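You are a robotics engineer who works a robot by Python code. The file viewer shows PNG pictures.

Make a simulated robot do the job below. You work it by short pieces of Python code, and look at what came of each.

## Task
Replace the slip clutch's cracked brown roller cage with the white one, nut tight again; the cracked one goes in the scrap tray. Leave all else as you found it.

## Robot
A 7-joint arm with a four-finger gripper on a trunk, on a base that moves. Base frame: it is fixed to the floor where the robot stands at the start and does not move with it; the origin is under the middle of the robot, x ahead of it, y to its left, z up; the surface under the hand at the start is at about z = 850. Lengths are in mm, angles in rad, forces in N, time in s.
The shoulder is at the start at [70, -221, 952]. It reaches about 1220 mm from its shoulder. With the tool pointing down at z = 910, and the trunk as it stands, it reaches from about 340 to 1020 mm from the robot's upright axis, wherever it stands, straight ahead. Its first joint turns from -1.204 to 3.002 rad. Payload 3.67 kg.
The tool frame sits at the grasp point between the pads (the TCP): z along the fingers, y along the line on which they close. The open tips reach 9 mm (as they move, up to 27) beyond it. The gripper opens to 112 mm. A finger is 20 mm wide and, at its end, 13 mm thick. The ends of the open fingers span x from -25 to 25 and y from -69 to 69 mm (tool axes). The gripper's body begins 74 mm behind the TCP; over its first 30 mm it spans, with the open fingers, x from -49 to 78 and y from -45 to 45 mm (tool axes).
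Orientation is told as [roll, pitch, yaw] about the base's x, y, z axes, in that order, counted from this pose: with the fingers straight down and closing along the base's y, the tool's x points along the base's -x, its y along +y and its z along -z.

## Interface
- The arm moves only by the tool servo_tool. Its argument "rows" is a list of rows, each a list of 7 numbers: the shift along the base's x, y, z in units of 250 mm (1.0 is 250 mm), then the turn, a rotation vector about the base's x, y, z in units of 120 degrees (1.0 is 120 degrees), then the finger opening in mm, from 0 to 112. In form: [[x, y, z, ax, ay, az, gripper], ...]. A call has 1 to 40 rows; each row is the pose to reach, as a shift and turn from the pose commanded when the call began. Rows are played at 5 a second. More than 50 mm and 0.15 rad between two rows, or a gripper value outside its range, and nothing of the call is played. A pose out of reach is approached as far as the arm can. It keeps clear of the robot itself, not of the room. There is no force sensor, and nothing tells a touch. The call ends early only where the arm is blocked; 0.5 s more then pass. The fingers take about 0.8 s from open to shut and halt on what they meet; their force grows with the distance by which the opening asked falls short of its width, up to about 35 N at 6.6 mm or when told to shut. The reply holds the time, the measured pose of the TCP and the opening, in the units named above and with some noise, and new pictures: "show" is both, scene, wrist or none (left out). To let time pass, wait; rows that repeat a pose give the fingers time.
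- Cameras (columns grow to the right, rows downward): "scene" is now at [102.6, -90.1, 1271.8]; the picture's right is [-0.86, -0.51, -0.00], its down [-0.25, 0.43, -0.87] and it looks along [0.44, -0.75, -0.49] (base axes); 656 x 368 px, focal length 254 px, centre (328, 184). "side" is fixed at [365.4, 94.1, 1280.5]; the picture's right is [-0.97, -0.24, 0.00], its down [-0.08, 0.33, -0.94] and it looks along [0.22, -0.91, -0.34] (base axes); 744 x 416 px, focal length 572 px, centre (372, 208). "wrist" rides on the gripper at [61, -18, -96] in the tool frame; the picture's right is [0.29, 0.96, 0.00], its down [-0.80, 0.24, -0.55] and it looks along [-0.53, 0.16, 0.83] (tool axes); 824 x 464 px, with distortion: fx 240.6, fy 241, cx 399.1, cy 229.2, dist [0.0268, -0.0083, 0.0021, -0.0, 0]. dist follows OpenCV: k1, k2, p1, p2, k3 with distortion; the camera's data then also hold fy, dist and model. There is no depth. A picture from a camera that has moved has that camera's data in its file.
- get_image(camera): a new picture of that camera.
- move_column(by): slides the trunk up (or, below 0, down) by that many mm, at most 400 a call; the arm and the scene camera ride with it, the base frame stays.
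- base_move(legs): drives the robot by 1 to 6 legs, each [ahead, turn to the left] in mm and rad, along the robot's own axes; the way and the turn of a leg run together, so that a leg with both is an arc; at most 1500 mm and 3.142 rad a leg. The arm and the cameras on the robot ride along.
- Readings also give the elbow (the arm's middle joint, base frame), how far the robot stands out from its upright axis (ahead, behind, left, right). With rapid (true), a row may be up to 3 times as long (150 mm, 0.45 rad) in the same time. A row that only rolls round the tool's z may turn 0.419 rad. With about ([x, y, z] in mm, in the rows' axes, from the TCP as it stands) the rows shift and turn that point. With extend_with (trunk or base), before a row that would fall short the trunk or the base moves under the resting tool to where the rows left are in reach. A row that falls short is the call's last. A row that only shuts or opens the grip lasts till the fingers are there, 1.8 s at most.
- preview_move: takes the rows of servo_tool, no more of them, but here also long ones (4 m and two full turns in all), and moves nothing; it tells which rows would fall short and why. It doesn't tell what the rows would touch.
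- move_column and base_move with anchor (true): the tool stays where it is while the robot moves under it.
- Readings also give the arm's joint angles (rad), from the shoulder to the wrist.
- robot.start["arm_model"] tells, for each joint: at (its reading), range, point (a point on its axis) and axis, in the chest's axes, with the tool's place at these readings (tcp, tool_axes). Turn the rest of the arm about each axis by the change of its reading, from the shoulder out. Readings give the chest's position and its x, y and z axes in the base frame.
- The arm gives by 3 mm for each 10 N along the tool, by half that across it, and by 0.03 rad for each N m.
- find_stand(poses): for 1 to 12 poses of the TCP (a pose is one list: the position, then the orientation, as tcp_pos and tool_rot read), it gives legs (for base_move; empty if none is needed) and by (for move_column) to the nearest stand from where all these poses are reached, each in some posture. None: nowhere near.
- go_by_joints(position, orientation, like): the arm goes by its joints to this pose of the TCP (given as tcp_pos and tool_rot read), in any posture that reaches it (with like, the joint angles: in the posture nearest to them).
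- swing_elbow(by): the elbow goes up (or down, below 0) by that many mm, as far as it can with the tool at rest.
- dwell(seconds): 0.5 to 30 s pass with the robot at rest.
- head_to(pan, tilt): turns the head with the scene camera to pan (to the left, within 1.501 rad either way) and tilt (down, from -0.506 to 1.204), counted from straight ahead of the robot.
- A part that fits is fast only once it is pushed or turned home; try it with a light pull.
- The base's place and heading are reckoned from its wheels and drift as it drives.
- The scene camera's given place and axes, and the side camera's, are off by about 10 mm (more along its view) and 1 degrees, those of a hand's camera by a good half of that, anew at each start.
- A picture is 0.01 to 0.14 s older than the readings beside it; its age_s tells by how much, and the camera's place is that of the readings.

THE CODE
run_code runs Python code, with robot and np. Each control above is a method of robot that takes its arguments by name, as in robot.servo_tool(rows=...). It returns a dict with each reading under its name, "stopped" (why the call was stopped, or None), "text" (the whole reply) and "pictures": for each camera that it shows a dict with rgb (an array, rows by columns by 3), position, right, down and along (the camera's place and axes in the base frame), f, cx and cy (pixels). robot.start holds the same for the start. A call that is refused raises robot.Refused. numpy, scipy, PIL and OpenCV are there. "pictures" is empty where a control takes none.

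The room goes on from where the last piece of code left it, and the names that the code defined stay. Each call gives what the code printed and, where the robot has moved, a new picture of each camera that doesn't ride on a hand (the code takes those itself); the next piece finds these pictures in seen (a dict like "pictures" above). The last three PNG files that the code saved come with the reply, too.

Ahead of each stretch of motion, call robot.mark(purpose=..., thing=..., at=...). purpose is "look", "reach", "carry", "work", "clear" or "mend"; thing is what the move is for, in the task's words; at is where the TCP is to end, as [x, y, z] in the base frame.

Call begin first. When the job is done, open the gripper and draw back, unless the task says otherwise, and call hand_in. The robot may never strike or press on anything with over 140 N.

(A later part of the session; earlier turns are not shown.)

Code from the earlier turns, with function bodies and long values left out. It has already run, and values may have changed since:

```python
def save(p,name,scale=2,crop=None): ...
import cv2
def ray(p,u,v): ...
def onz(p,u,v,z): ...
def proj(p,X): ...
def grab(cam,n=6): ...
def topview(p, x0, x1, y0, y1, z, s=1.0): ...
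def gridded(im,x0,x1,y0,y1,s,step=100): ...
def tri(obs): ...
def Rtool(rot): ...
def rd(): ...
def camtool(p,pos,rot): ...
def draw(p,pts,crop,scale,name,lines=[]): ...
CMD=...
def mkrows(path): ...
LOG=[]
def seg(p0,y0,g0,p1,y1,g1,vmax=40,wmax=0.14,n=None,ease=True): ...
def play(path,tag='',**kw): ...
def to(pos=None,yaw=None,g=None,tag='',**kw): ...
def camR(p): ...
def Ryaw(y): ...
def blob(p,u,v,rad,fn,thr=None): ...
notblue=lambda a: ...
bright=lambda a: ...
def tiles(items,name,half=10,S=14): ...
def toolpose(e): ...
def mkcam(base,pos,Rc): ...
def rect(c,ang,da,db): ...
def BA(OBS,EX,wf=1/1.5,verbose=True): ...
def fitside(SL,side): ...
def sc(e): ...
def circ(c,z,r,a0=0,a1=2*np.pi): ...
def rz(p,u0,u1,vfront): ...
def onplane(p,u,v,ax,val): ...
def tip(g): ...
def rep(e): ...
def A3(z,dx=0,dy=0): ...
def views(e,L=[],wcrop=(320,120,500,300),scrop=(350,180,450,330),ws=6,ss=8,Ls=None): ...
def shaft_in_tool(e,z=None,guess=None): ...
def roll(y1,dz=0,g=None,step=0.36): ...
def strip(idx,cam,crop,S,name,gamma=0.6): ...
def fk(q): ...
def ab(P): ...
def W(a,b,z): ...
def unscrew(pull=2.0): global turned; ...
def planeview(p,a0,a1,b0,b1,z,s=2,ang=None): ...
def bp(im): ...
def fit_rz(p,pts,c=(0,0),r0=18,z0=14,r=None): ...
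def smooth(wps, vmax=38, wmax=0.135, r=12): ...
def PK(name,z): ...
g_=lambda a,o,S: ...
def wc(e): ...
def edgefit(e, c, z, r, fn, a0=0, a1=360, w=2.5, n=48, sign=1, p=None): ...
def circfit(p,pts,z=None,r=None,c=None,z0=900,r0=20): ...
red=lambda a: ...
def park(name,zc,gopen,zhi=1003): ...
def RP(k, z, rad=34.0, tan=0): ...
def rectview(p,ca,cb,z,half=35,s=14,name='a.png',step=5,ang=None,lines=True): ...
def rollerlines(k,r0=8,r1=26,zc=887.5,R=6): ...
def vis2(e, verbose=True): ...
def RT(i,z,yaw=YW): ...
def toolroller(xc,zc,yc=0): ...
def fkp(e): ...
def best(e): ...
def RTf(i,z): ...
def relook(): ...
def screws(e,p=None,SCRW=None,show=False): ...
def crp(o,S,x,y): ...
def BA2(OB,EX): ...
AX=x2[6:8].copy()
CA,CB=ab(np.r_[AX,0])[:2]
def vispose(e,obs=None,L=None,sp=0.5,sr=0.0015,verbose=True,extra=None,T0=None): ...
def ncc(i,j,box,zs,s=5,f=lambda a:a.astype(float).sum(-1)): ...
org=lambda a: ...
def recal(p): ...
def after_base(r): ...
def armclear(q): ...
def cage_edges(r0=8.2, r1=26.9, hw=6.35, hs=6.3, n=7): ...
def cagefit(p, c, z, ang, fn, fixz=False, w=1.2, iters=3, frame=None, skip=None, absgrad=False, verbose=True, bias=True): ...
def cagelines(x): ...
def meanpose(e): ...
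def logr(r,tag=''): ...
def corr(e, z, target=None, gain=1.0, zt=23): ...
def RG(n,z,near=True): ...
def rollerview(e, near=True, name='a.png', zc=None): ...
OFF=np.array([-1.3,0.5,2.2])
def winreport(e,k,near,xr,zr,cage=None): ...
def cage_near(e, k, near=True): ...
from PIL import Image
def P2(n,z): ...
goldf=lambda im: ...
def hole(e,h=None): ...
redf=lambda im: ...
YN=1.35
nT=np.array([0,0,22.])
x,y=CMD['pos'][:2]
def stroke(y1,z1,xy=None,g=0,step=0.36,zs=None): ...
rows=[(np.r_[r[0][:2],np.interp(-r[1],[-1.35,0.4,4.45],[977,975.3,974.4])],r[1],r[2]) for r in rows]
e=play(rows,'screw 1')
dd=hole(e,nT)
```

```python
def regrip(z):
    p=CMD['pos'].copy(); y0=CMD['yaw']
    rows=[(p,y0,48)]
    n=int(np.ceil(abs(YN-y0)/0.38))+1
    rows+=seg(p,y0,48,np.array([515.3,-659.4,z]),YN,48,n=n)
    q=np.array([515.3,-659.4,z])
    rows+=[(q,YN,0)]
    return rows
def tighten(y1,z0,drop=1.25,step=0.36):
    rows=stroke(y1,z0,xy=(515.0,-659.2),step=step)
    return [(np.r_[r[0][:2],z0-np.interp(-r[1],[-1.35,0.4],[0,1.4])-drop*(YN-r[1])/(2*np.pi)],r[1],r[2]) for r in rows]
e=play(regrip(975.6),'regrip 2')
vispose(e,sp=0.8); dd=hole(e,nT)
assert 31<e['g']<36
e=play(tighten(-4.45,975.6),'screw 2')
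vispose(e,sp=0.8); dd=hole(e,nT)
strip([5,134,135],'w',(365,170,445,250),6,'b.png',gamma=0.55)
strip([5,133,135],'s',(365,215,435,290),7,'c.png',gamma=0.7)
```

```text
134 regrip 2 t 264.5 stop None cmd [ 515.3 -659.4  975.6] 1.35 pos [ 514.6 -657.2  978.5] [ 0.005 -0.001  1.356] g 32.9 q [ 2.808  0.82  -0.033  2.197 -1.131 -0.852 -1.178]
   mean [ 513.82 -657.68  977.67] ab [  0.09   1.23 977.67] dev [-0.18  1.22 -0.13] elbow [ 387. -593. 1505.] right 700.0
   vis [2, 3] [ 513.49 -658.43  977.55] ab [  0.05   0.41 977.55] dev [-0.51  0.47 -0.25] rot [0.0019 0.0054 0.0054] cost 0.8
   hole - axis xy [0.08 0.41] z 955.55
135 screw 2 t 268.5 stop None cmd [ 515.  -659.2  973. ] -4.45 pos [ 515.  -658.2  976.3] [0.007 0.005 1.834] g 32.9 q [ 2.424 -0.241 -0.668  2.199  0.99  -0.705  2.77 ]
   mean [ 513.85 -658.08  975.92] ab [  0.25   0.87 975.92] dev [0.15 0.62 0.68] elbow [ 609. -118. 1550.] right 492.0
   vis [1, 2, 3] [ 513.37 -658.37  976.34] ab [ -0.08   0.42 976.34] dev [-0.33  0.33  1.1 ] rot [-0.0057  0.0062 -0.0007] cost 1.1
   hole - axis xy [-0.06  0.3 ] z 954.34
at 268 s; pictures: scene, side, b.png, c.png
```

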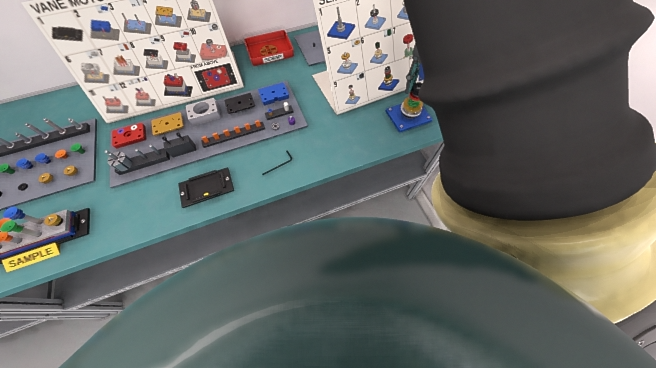

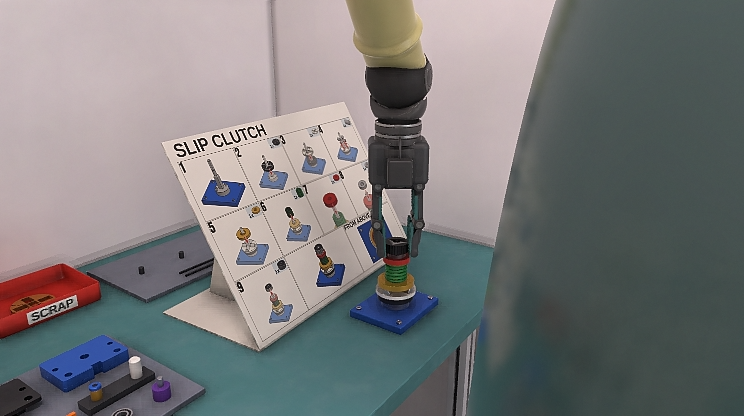

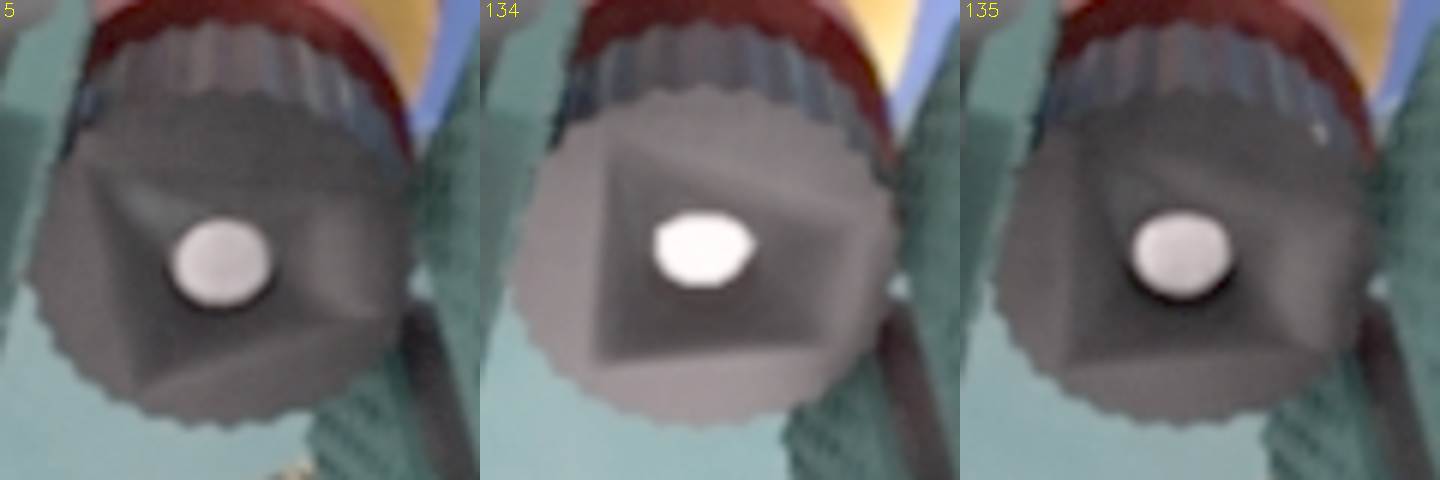

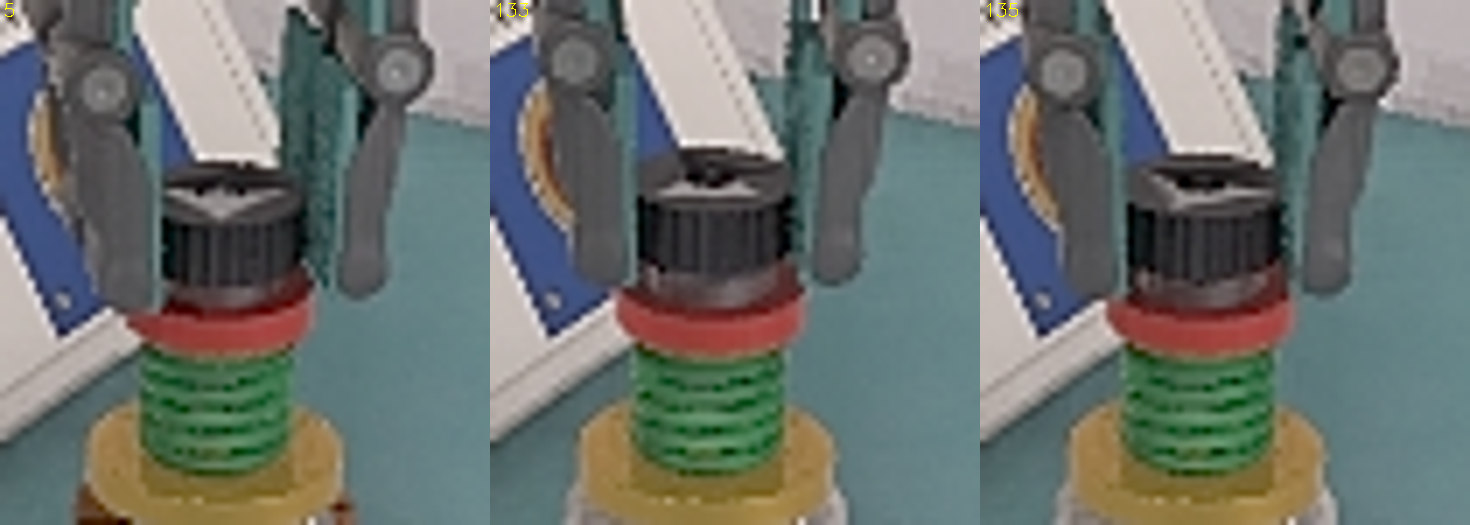

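```python
e=play(regrip(974.6),'regrip 3')
vispose(e,sp=0.8); dd=hole(e,nT)
assert 31<e['g']<36
e=play(tighten(-3.3,974.6),'screw 3a')
vispose(e,sp=0.8); dd=hole(e,nT)
def nutview(idx,name='a.png',s=9):
    ims=[]
    for i in idx:
        ee=LOG[i]
        if 'vp' not in ee: vispose(ee,sp=0.8,verbose=False)
        p=dict(wc(ee)); p['rgb']=np.clip((p['rgb']/255.)**0.55*255,0,255).astype(np.uint8)
        im=rectview(p,CA,CB,961,half=20,s=s,name=None,step=10); cv2.putText(im,str(i),(20,40),0,.7,(255,255,0),1); ims.append(im)
    Image.fromarray(np.hstack(ims)).save(name)
nutview([5,135,136,137])
strip([5,136,137],'w',(365,170,445,250),6,'b.png',gamma=0.55)
strip([5,135,137],'s',(365,215,435,290),7,'c.png',gamma=0.7)
```

```text
136 regrip 3 t 273.6 stop None cmd [ 515.3 -659.4  974.6] 1.35 pos [ 515.  -658.5  976.7] [ 0.005 -0.004  1.354] g 32.9 q [ 2.806  0.817 -0.037  2.196 -1.124 -0.848 -1.183]
   mean [ 513.98 -658.35  975.82] ab [  0.48   0.67 975.82] dev [-0.02  0.55 -0.98] elbow [ 388. -590. 1508.] right 699.0
   vis [2, 3] [ 513.44 -658.71  976.34] ab [  0.1    0.14 976.34] dev [-0.56  0.19 -0.46] rot [0.0055 0.0057 0.0029] cost 0.8
   hole - axis xy [0.02 0.21] z 954.34
137 screw 3a t 277.0 stop None cmd [ 515.  -659.2  972.3] -3.3 pos [ 514.3 -659.4  975. ] [0.007 0.    2.979] g 32.9 q [ 2.564 -0.033 -0.499  2.201  0.613 -0.508  1.943]
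   mean [ 513.68 -658.3   975.32] ab [  0.18   0.6  975.32] dev [-0.02  0.4   0.85] elbow [ 557. -215. 1599.] right 497.0
   vis [0, 1, 2] [ 513.27 -658.54  975.71] ab [ -0.11   0.23 975.71] dev [-0.43  0.16  1.23] rot [-0.0078  0.0012 -0.0052] cost 1.3
   hole - axis xy [-0.05  0.09] z 953.71
at 277 s; pictures: scene, side, a.png, b.png, c.png
```

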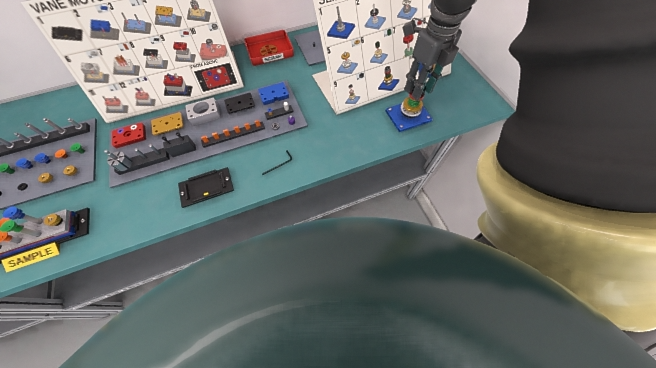

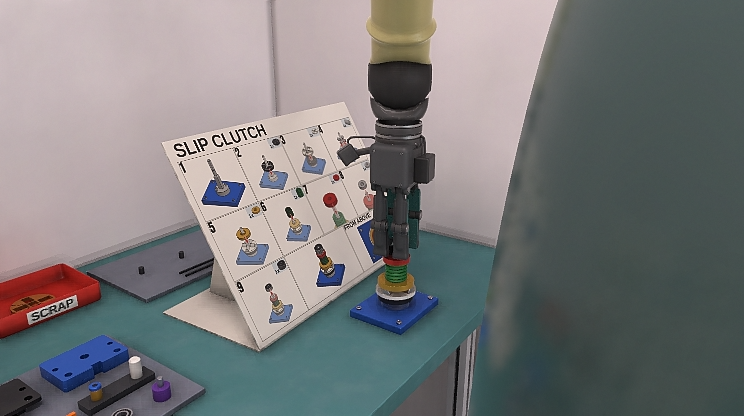

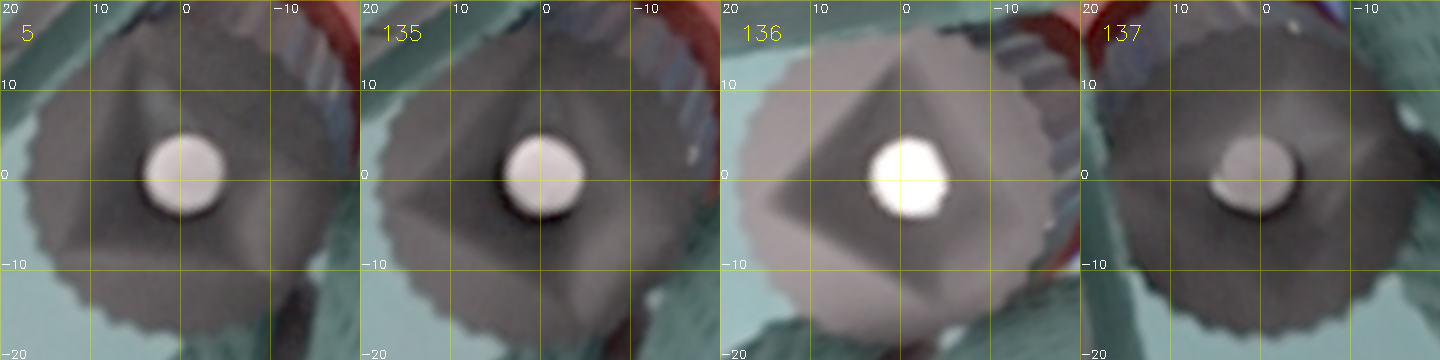

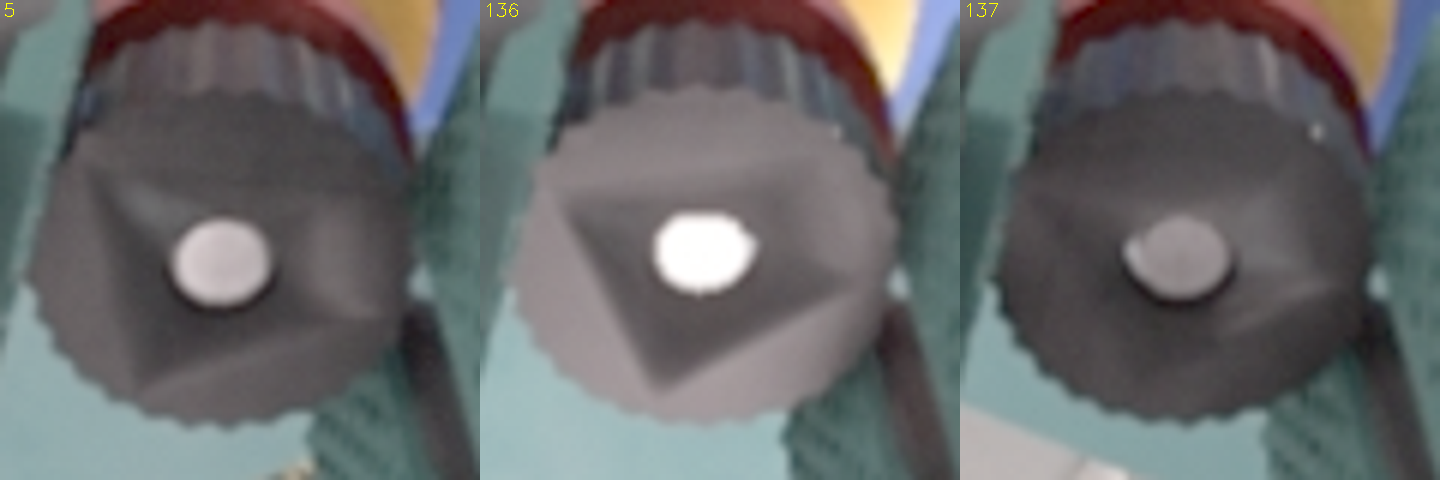

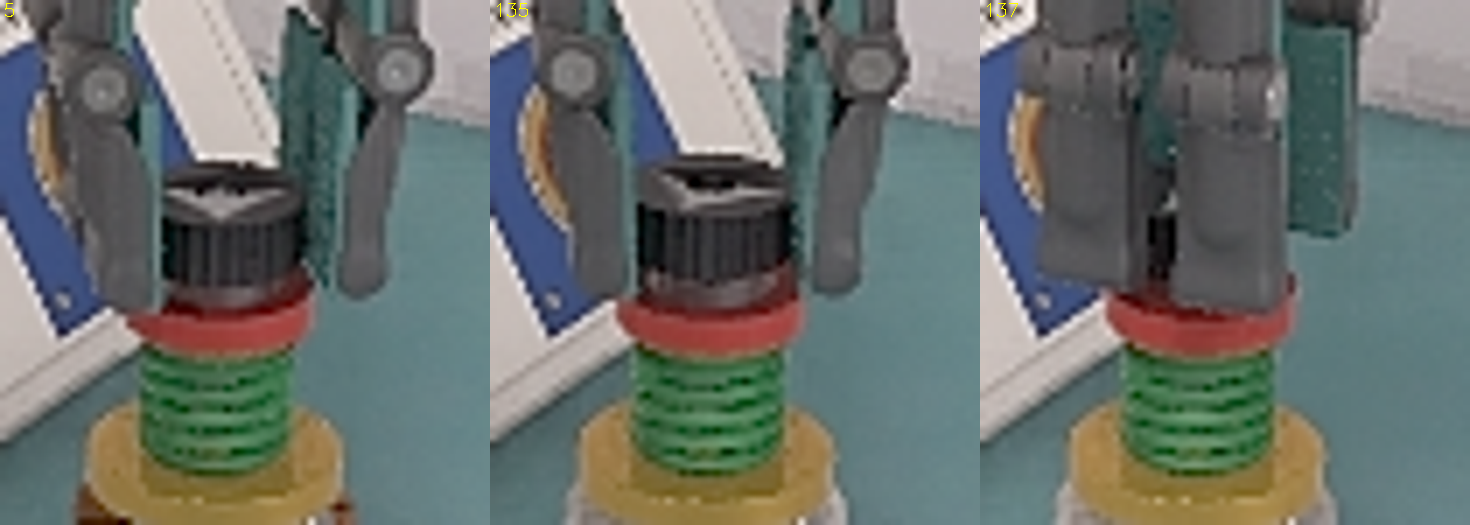

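```python
e=play(tighten(-4.45,974.6,step=0.2),'screw 3b')
vispose(e,sp=0.8); dd=hole(e,nT)
nutview([5,136,137,138])
strip([5,136,137,138],'w',(365,170,445,250),5,'b.png',gamma=0.55)
strip([5,135,138],'s',(365,215,435,290),7,'c.png',gamma=0.7)
```

```text
138 screw 3b t 278.8 stop None cmd [ 515.  -659.2  972. ] -4.45 pos [ 514.5 -659.4  974.8] [0.006 0.001 1.836] g 32.9 q [ 2.429 -0.232 -0.66   2.199  0.976 -0.696  2.777]
   mean [ 513.56 -658.63  975.07] ab [  0.19   0.26 975.07] dev [-0.14  0.07  0.82] elbow [ 602. -118. 1549.] right 493.0
   vis [1, 2, 3] [ 513.35 -658.63  975.46] ab [ -0.01   0.18 975.46] dev [-0.35  0.07  1.21] rot [-0.0028  0.0061  0.0027] cost 0.4
   hole - axis xy [-0.07  0.11] z 953.46
at 279 s; pictures: scene, side, a.png, b.png, c.png
```

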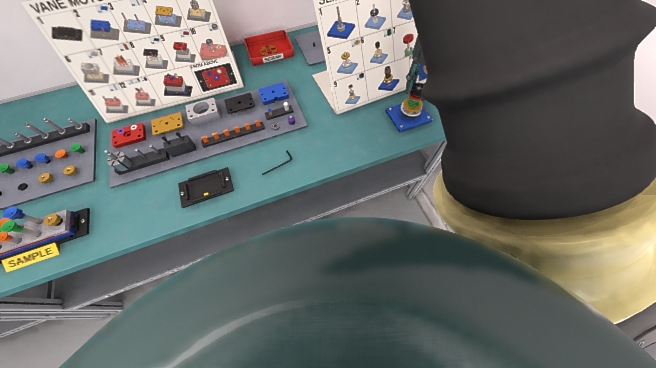

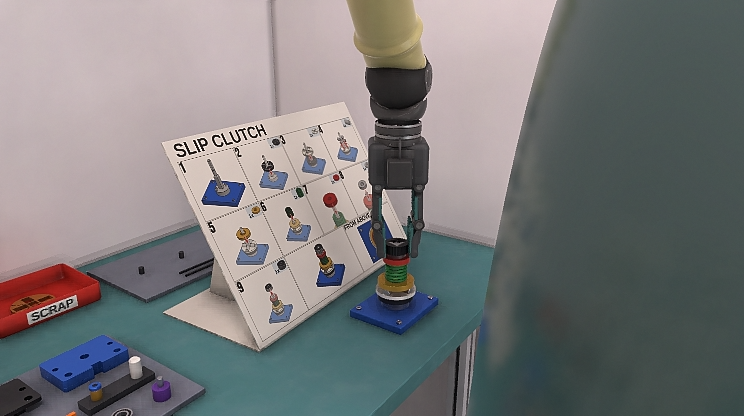

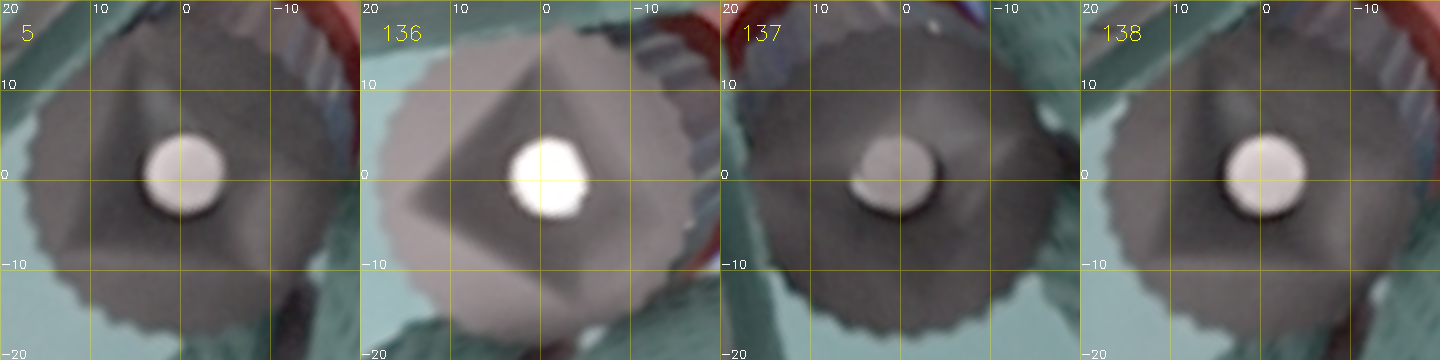

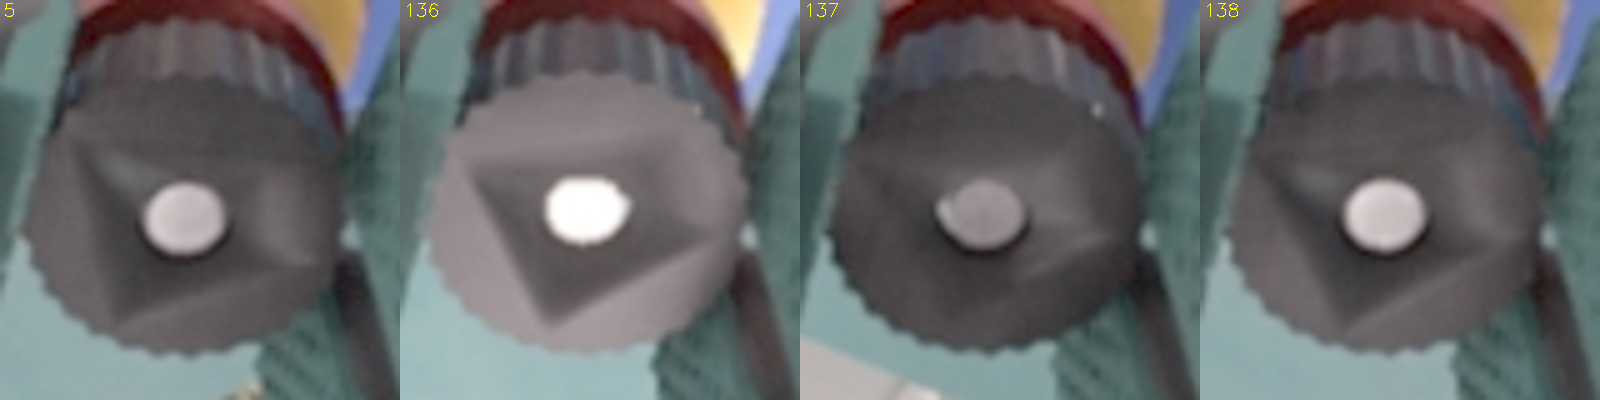

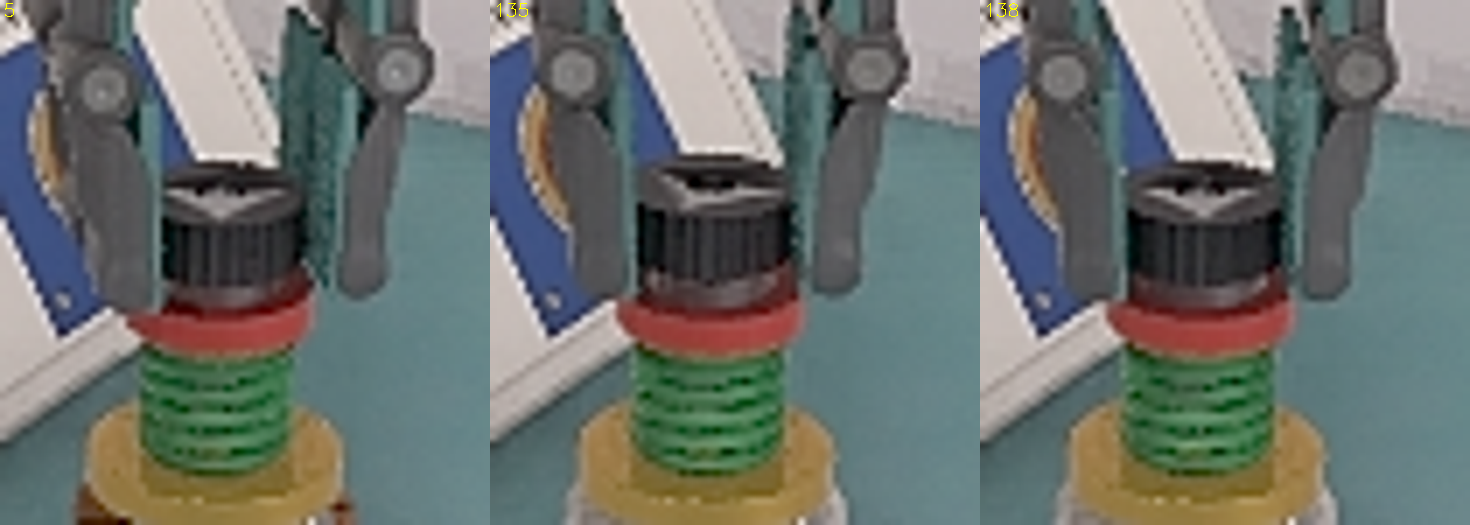

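```python
p=CMD['pos'].copy(); y0=CMD['yaw']; q=np.array([514.7,-659.5,972.7]); Y4=-1.2
rows=[(p,y0,48)]+seg(p,y0,48,q,Y4,48,n=10)+[(q,Y4,0)]
e=play(rows,'regrip 4')
vispose(e,sp=0.8); dd=hole(e,nT)
assert 31<e['g']<36
e=play(seg(q,Y4,0,q-[0,0,0.3],Y4-0.9,0,n=7),'screw 4a')
vispose(e,sp=0.8); dd=hole(e,nT)
nutview([5,138,139,140])
strip([139,140],'w',(365,170,445,250),9,'b.png',gamma=0.55)
strip([5,138,140],'s',(365,215,435,290),7,'c.png',gamma=0.7)
```

```text
139 regrip 4 t 282.5 stop None cmd [ 514.7 -659.5  972.7] -1.2 pos [ 514.3 -659.9  974.5] [ 0.007  0.    -1.192] g 34.1 q [ 2.707  0.314 -0.3    2.199 -0.321 -0.449  0.677]
   mean [ 513.49 -659.06  974.76] ab [  0.28  -0.17 974.76] dev [ 0.09 -0.06 -0.14] elbow [ 480. -386. 1613.] right 486.0
   vis [0, 1, 3] [ 513.27 -659.04  974.92] ab [  0.06  -0.23 974.92] dev [-0.13 -0.04  0.02] rot [ 0.0027 -0.0066  0.0064] cost 0.5
   hole - axis xy [ 0.12 -0.18] z 952.92
140 screw 4a t 284.3 stop None cmd [ 514.7 -659.5  972.4] -2.1 pos [ 515.2 -658.4  975. ] [ 0.006  0.002 -2.094] g 34.1 q [ 2.655  0.169 -0.379  2.203  0.094 -0.424  1.197]
   mean [ 513.5  -658.34  974.88] ab [  0.02   0.5  974.88] dev [0.1  0.66 0.28] elbow [ 512. -315. 1620.] right 493.0
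   vis [0, 1] [ 513.2  -658.81  974.93] ab [ -0.08  -0.04 974.93] dev [-0.2   0.19  0.33] rot [-0.0014 -0.0064  0.0057] cost 0.9
   hole - axis xy [ 0.05 -0.04] z 952.94
at 284 s; pictures: scene, side, a.png, b.png, c.png
```

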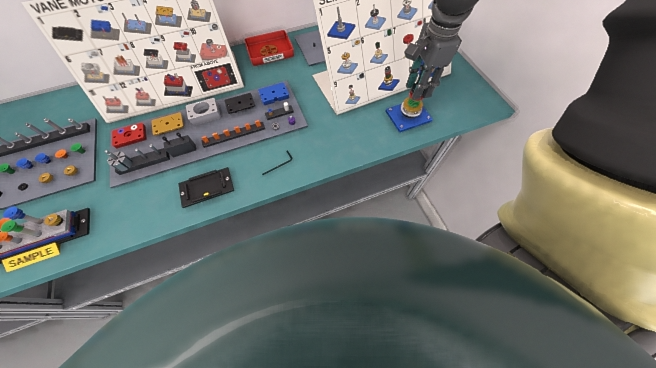

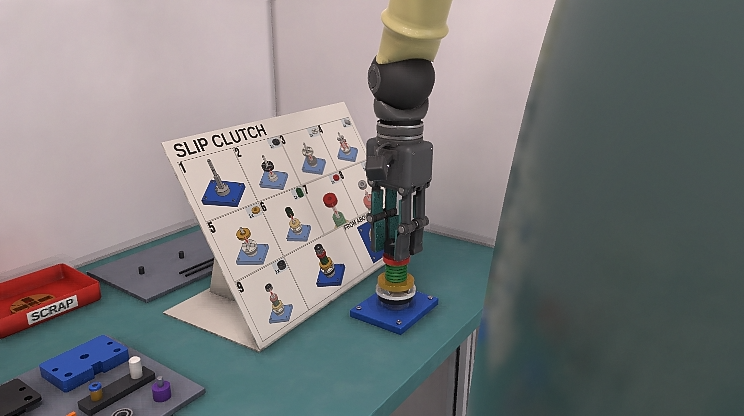

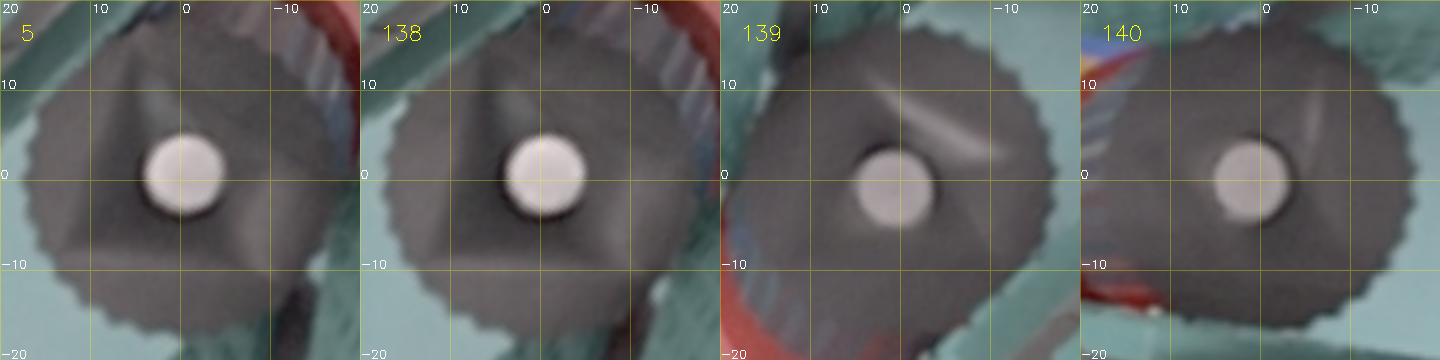

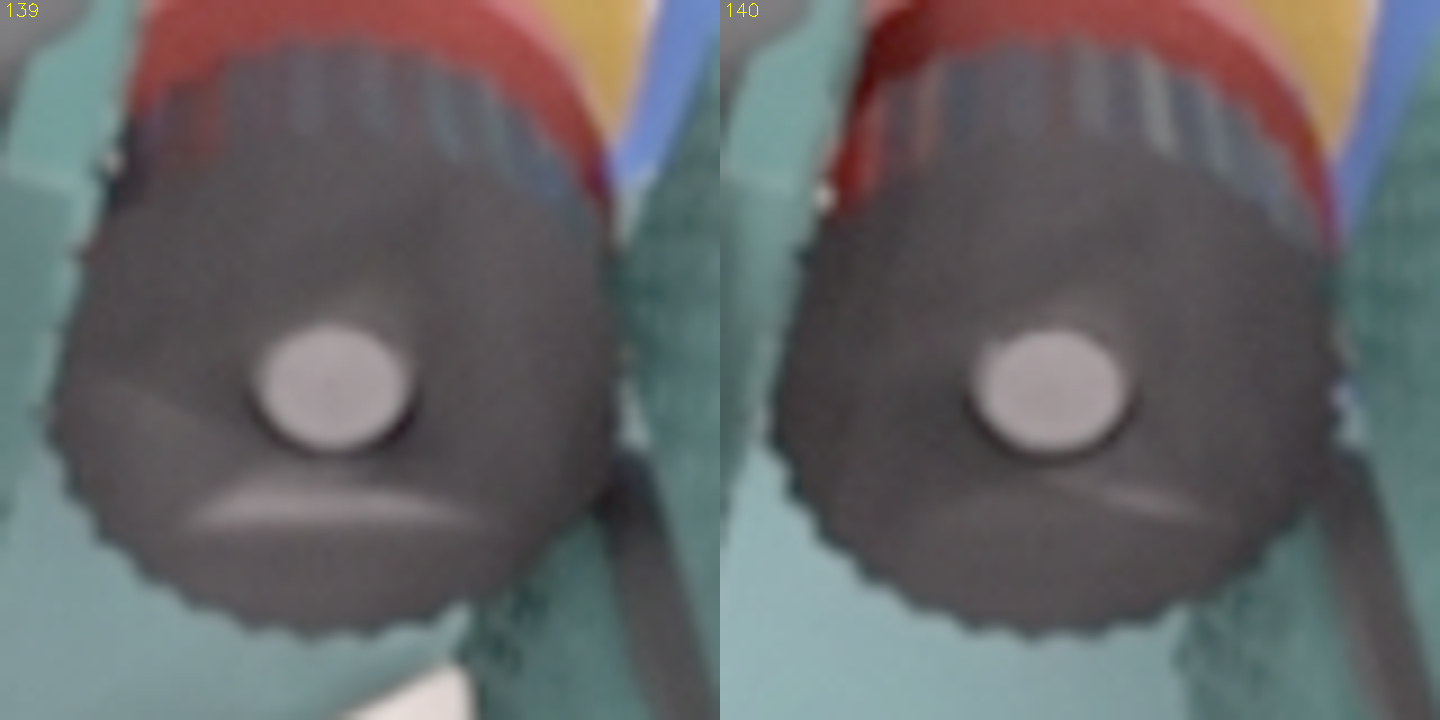

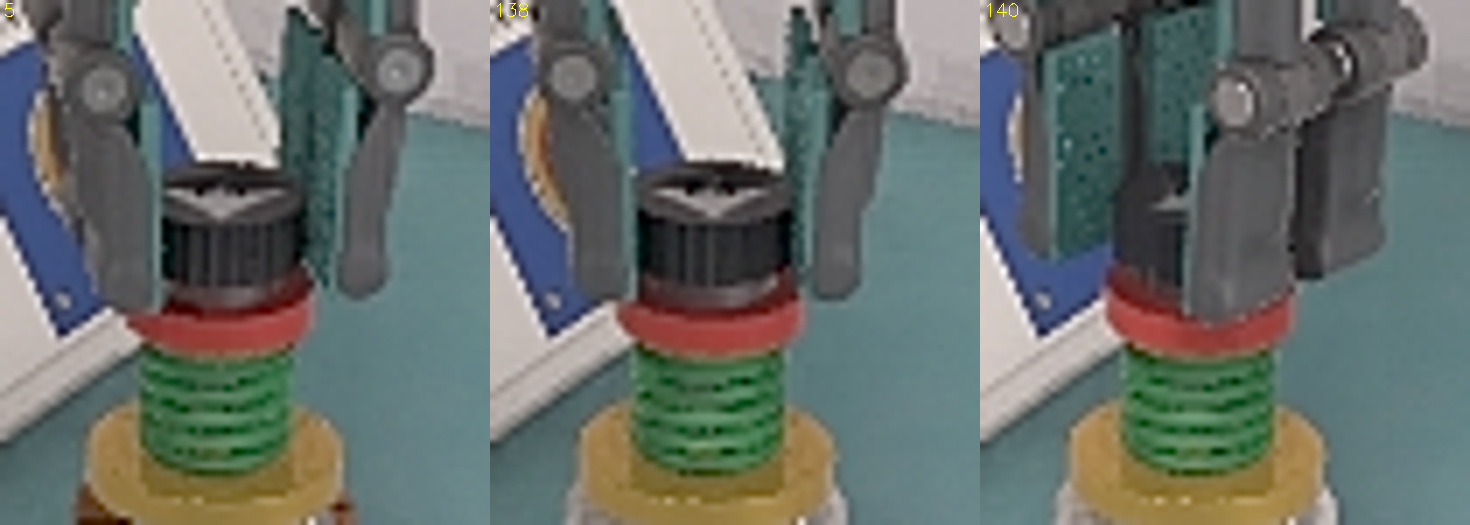

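```python
q=CMD['pos'].copy(); y0=CMD['yaw']
e=play(seg(q,y0,0,q+[0.1,0.1,-0.2],y0-1.0,0,n=8),'screw 4b')
vispose(e,sp=0.8); dd=hole(e,nT)
nutview([5,139,140,141])
strip([139,140,141],'w',(365,170,445,250),7,'b.png',gamma=0.55)
strip([5,140,141],'s',(365,215,435,290),7,'c.png',gamma=0.7)
```

```text
141 screw 4b t 286.2 stop None cmd [ 514.8 -659.4  972.2] -3.1 pos [ 515.4 -658.2  974.8] [ 0.002 -0.002 -3.083] g 34.3 q [ 2.58   0.002 -0.478  2.201  0.538 -0.49   1.784]
   mean [ 514.08 -657.69  974.77] ab [  0.33   1.31 974.77] dev [0.58 1.21 0.37] elbow [ 554. -232. 1605.] right 498.0
   vis [0, 1, 2] [ 513.47 -658.59  975.11] ab [  0.09   0.25 975.11] dev [-0.03  0.31  0.71] rot [-0.0031  0.002   0.0182] cost 1.9
   hole - axis xy [0.14 0.14] z 953.11
at 286 s; pictures: scene, side, a.png, b.png, c.png
```

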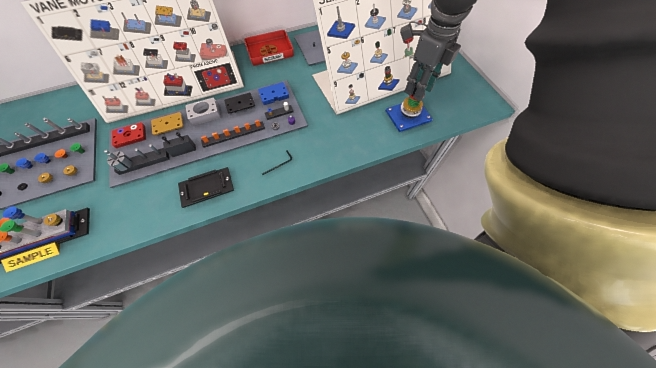

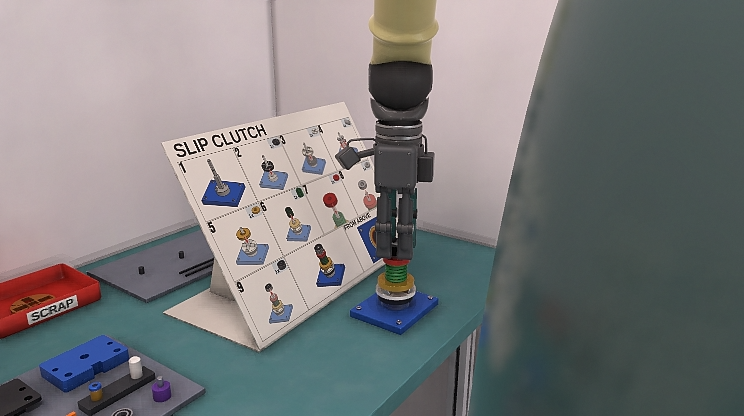

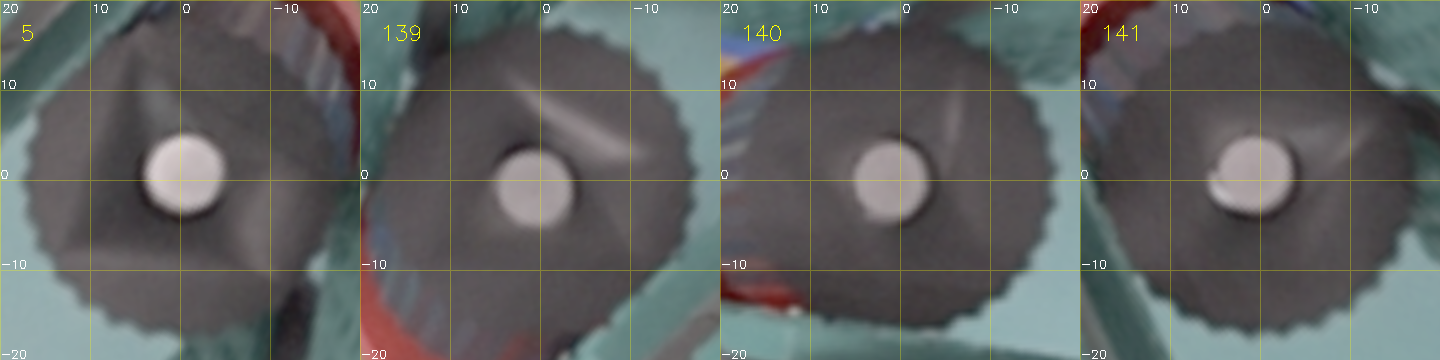

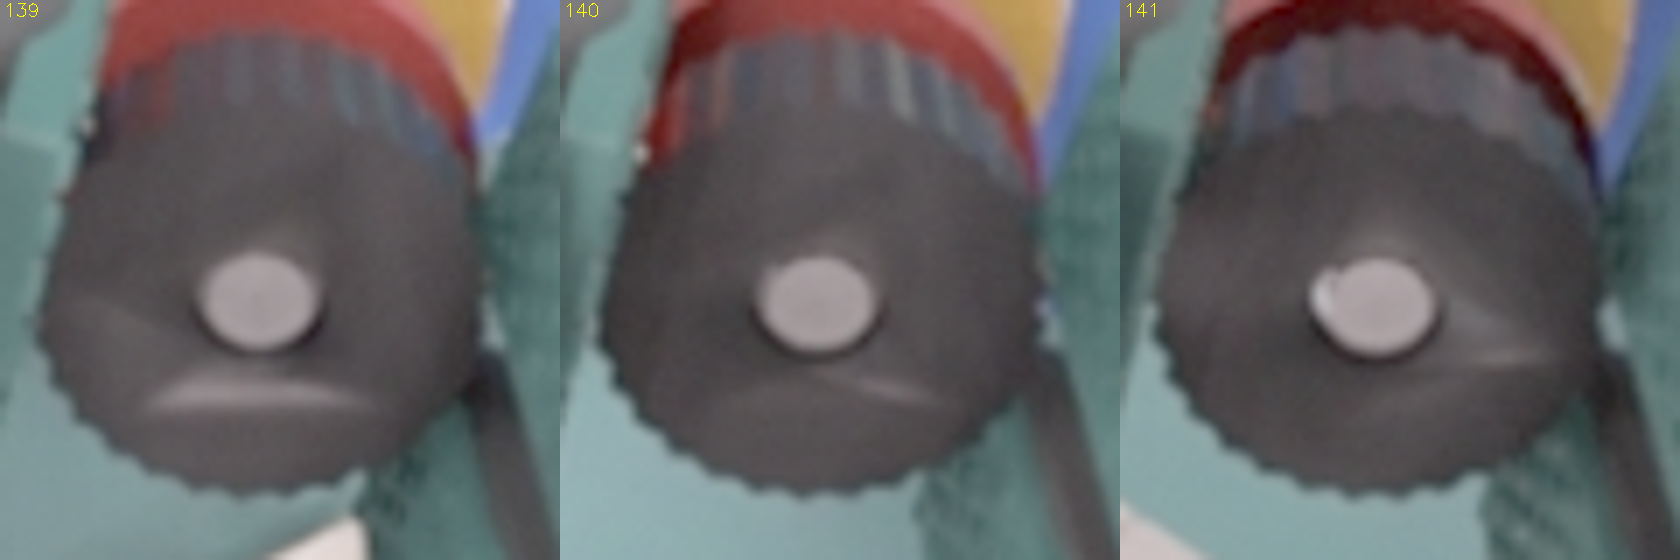

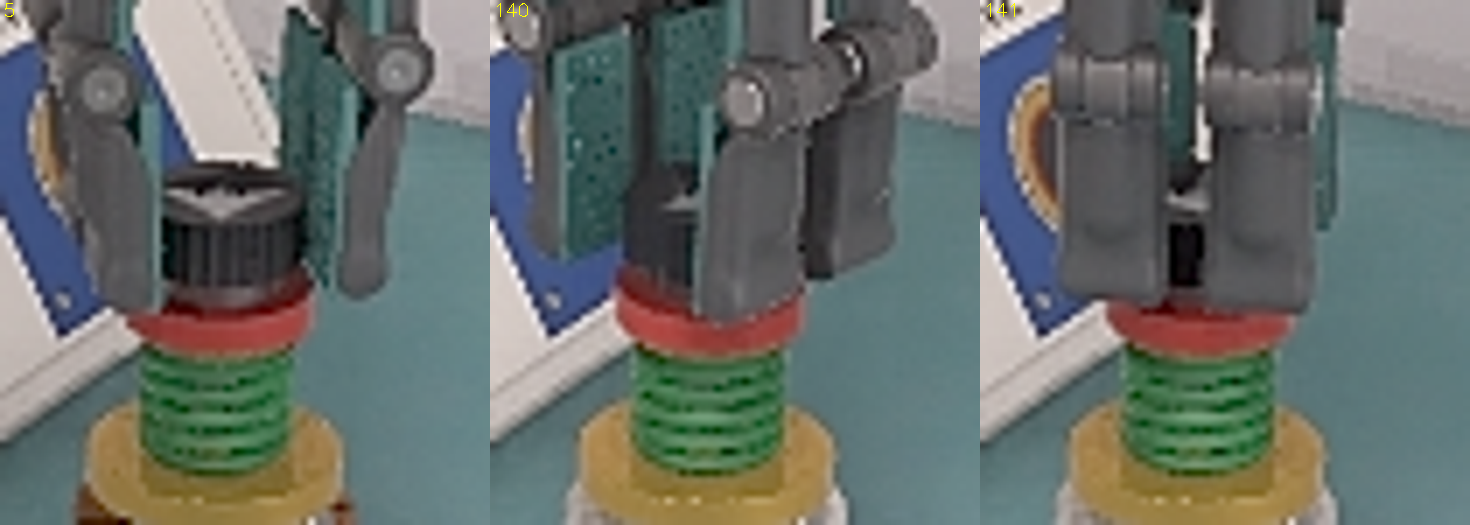

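```python
q=CMD['pos'].copy(); y0=CMD['yaw']
e=play(seg(q,y0,0,q,y0-0.3,0,n=3),'screw 4c')
vispose(e,sp=0.8); dd=hole(e,nT)
robot.mark(purpose='work',thing='light pull on the nut',at=[AX[0],AX[1],976])
y1=CMD['yaw']
e=play([(q+[0,0,2],y1,0),(q+[0,0,4.2],y1,0)],'pull')
vispose(e,sp=0.8); dd=hole(e,nT)
nutview([140,141,142,143],s=12)
strip([141,142,143],'w',(365,170,445,250),7,'b.png',gamma=0.55)
strip([5,142,143],'s',(365,215,435,290),7,'c.png',gamma=0.7)
```

```text
142 screw 4c t 287.1 stop None cmd [ 514.8 -659.4  972.2] -3.4 pos [ 515.7 -658.3  974.7] [ 0.002 -0.001  2.901] g 33.0 q [ 2.552 -0.045 -0.511  2.199  0.649 -0.524  1.984]
   mean [ 514.23 -658.15  974.52] ab [  0.64   0.94 974.52] dev [0.73 0.75 0.12] elbow [ 563. -211. 1599.] right 498.0
   vis [1, 2] [ 513.58 -658.75  974.85] ab [  0.25   0.15 974.85] dev [0.08 0.15 0.45] rot [-0.0023  0.0025  0.0182] cost 0.9
   hole - axis xy [ 0.23 -0.01] z 952.85
143 pull t 287.8 stop None cmd [ 514.8 -659.4  976.4] -3.4 pos [ 515.7 -658.3  974.7] [ 0.002 -0.002  2.902] g 33.0 q [ 2.555 -0.049 -0.513  2.203  0.651 -0.524  1.984]
   mean [ 513.82 -657.88  975.05] ab [  0.16   1.04 975.05] dev [ 0.32  1.02 -3.55] elbow [ 561. -208. 1598.] right 498.0
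   vis [1, 2] [ 513.59 -658.73  975.  ] ab [  0.25   0.17 975.  ] dev [ 0.09  0.17 -3.6 ] rot [-0.0023  0.0027  0.0169] cost 1.1
   hole - axis xy [0.24 0.02] z 953.0
at 288 s; pictures: scene, side, a.png, b.png, c.png
```

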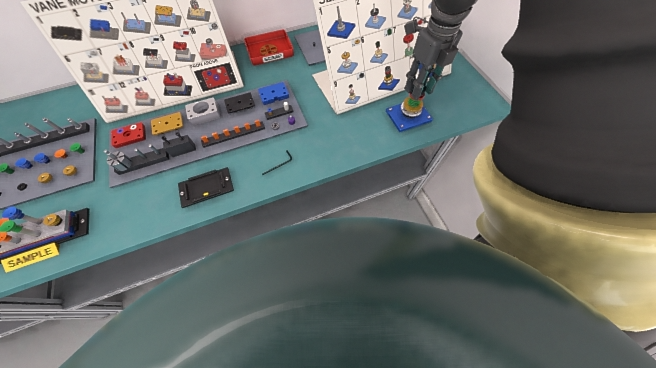

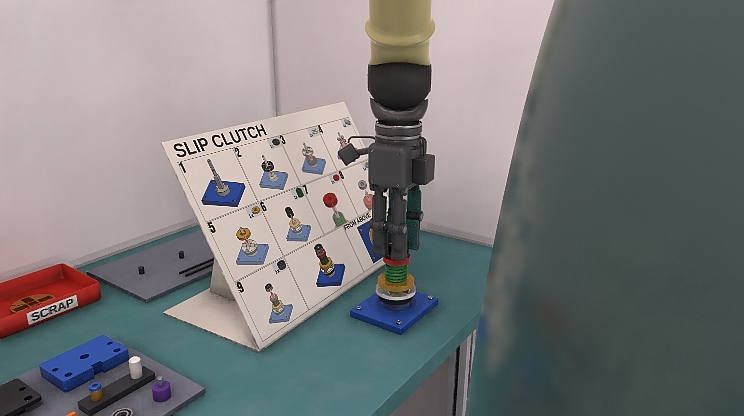

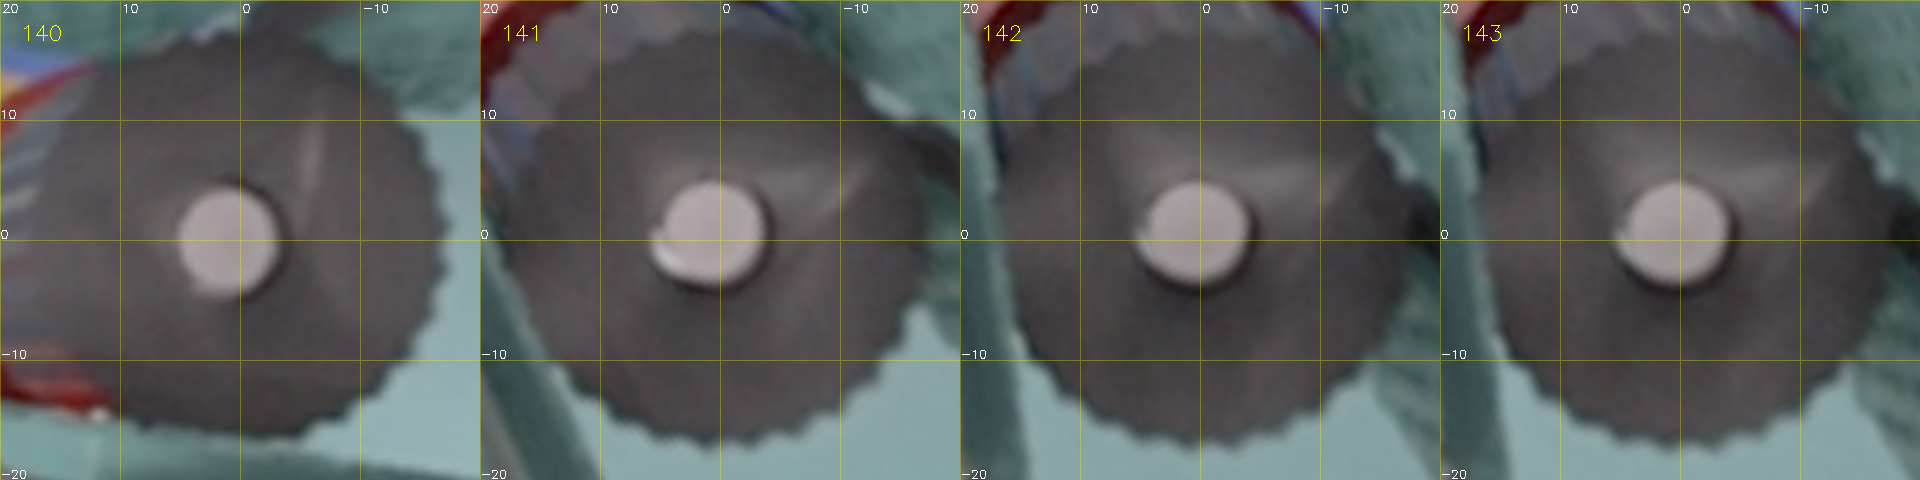

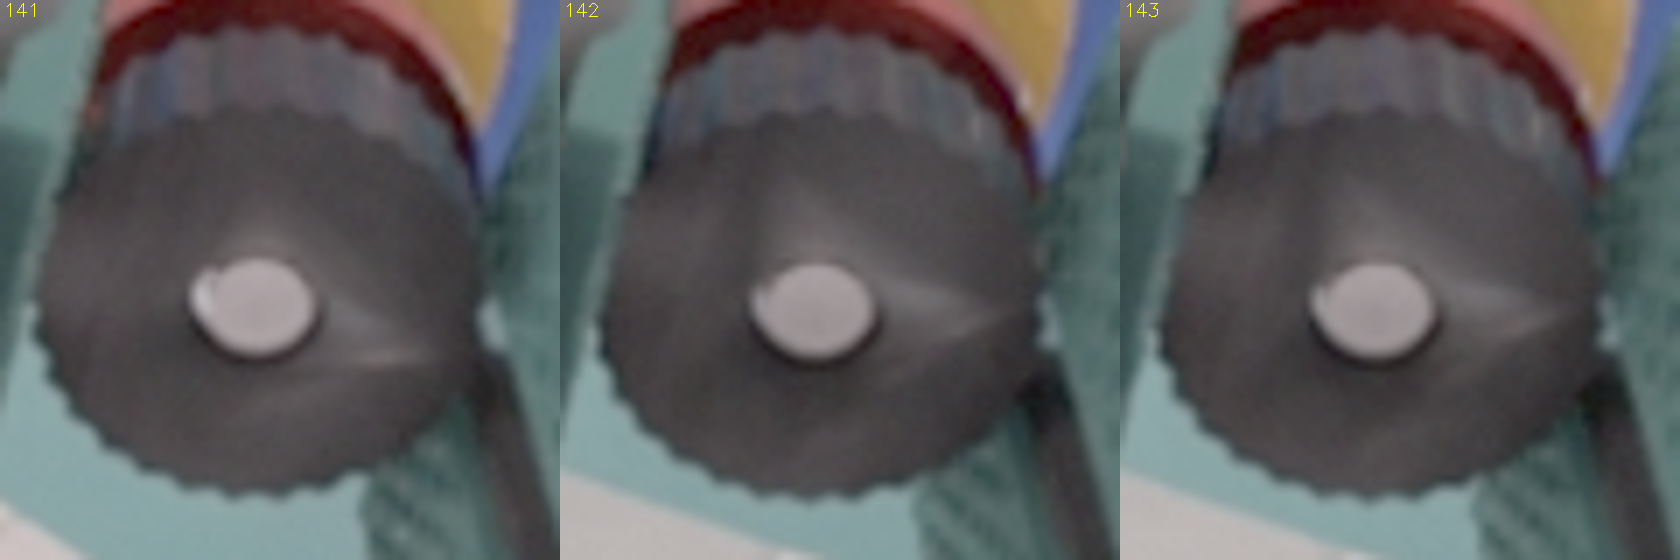

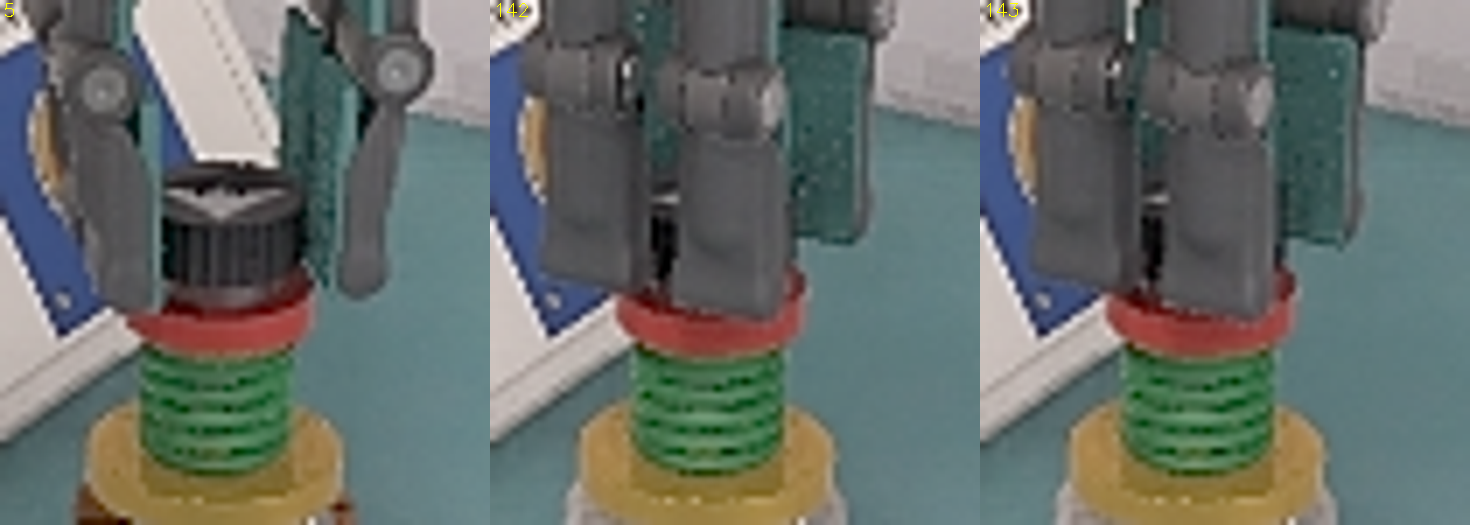

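```python
q=CMD['pos'].copy(); y1=CMD['yaw']
tg=W(CA-60,CB,1090)-OFF
robot.mark(purpose='clear',thing='nut',at=list(tg+OFF))
rows=[(q,y1,50),(q+[0,0,12],y1,58),(q+[0,0,36],y1,66)]+seg(q+[0,0,36],y1,66,tg,y1,90,n=4)
e=play(rows,'clear')
strip([1,len(LOG)-1],'s',(345,215,455,340),7,'a.png',gamma=0.8)
Image.fromarray(e['w']['rgb']).resize((1648,928),Image.LANCZOS).save('b.png')
s0=robot.start['pictures']['side']['rgb']; s1=e['s']['rgb']
Image.fromarray(np.vstack([s0,s1])).resize((1488,1664),Image.LANCZOS).save('c.png')
```

```text
144 clear t 289.9 stop None cmd [ 458.7 -637.6 1087.8] -3.4 pos [ 458.2 -635.6 1090.1] [ 0.005 -0.001  2.889] g 90.0 q [ 2.77  -0.173 -0.634  2.286  0.543 -0.717  2.009]
   mean [ 457.15 -635.35 1090.15] ab [ -60.82    1.51 1090.15] dev [-0.22  1.7   0.15] elbow [ 466. -142. 1654.] right 498.0
at 290 s; pictures: scene, side, a.png, b.png, c.png
```

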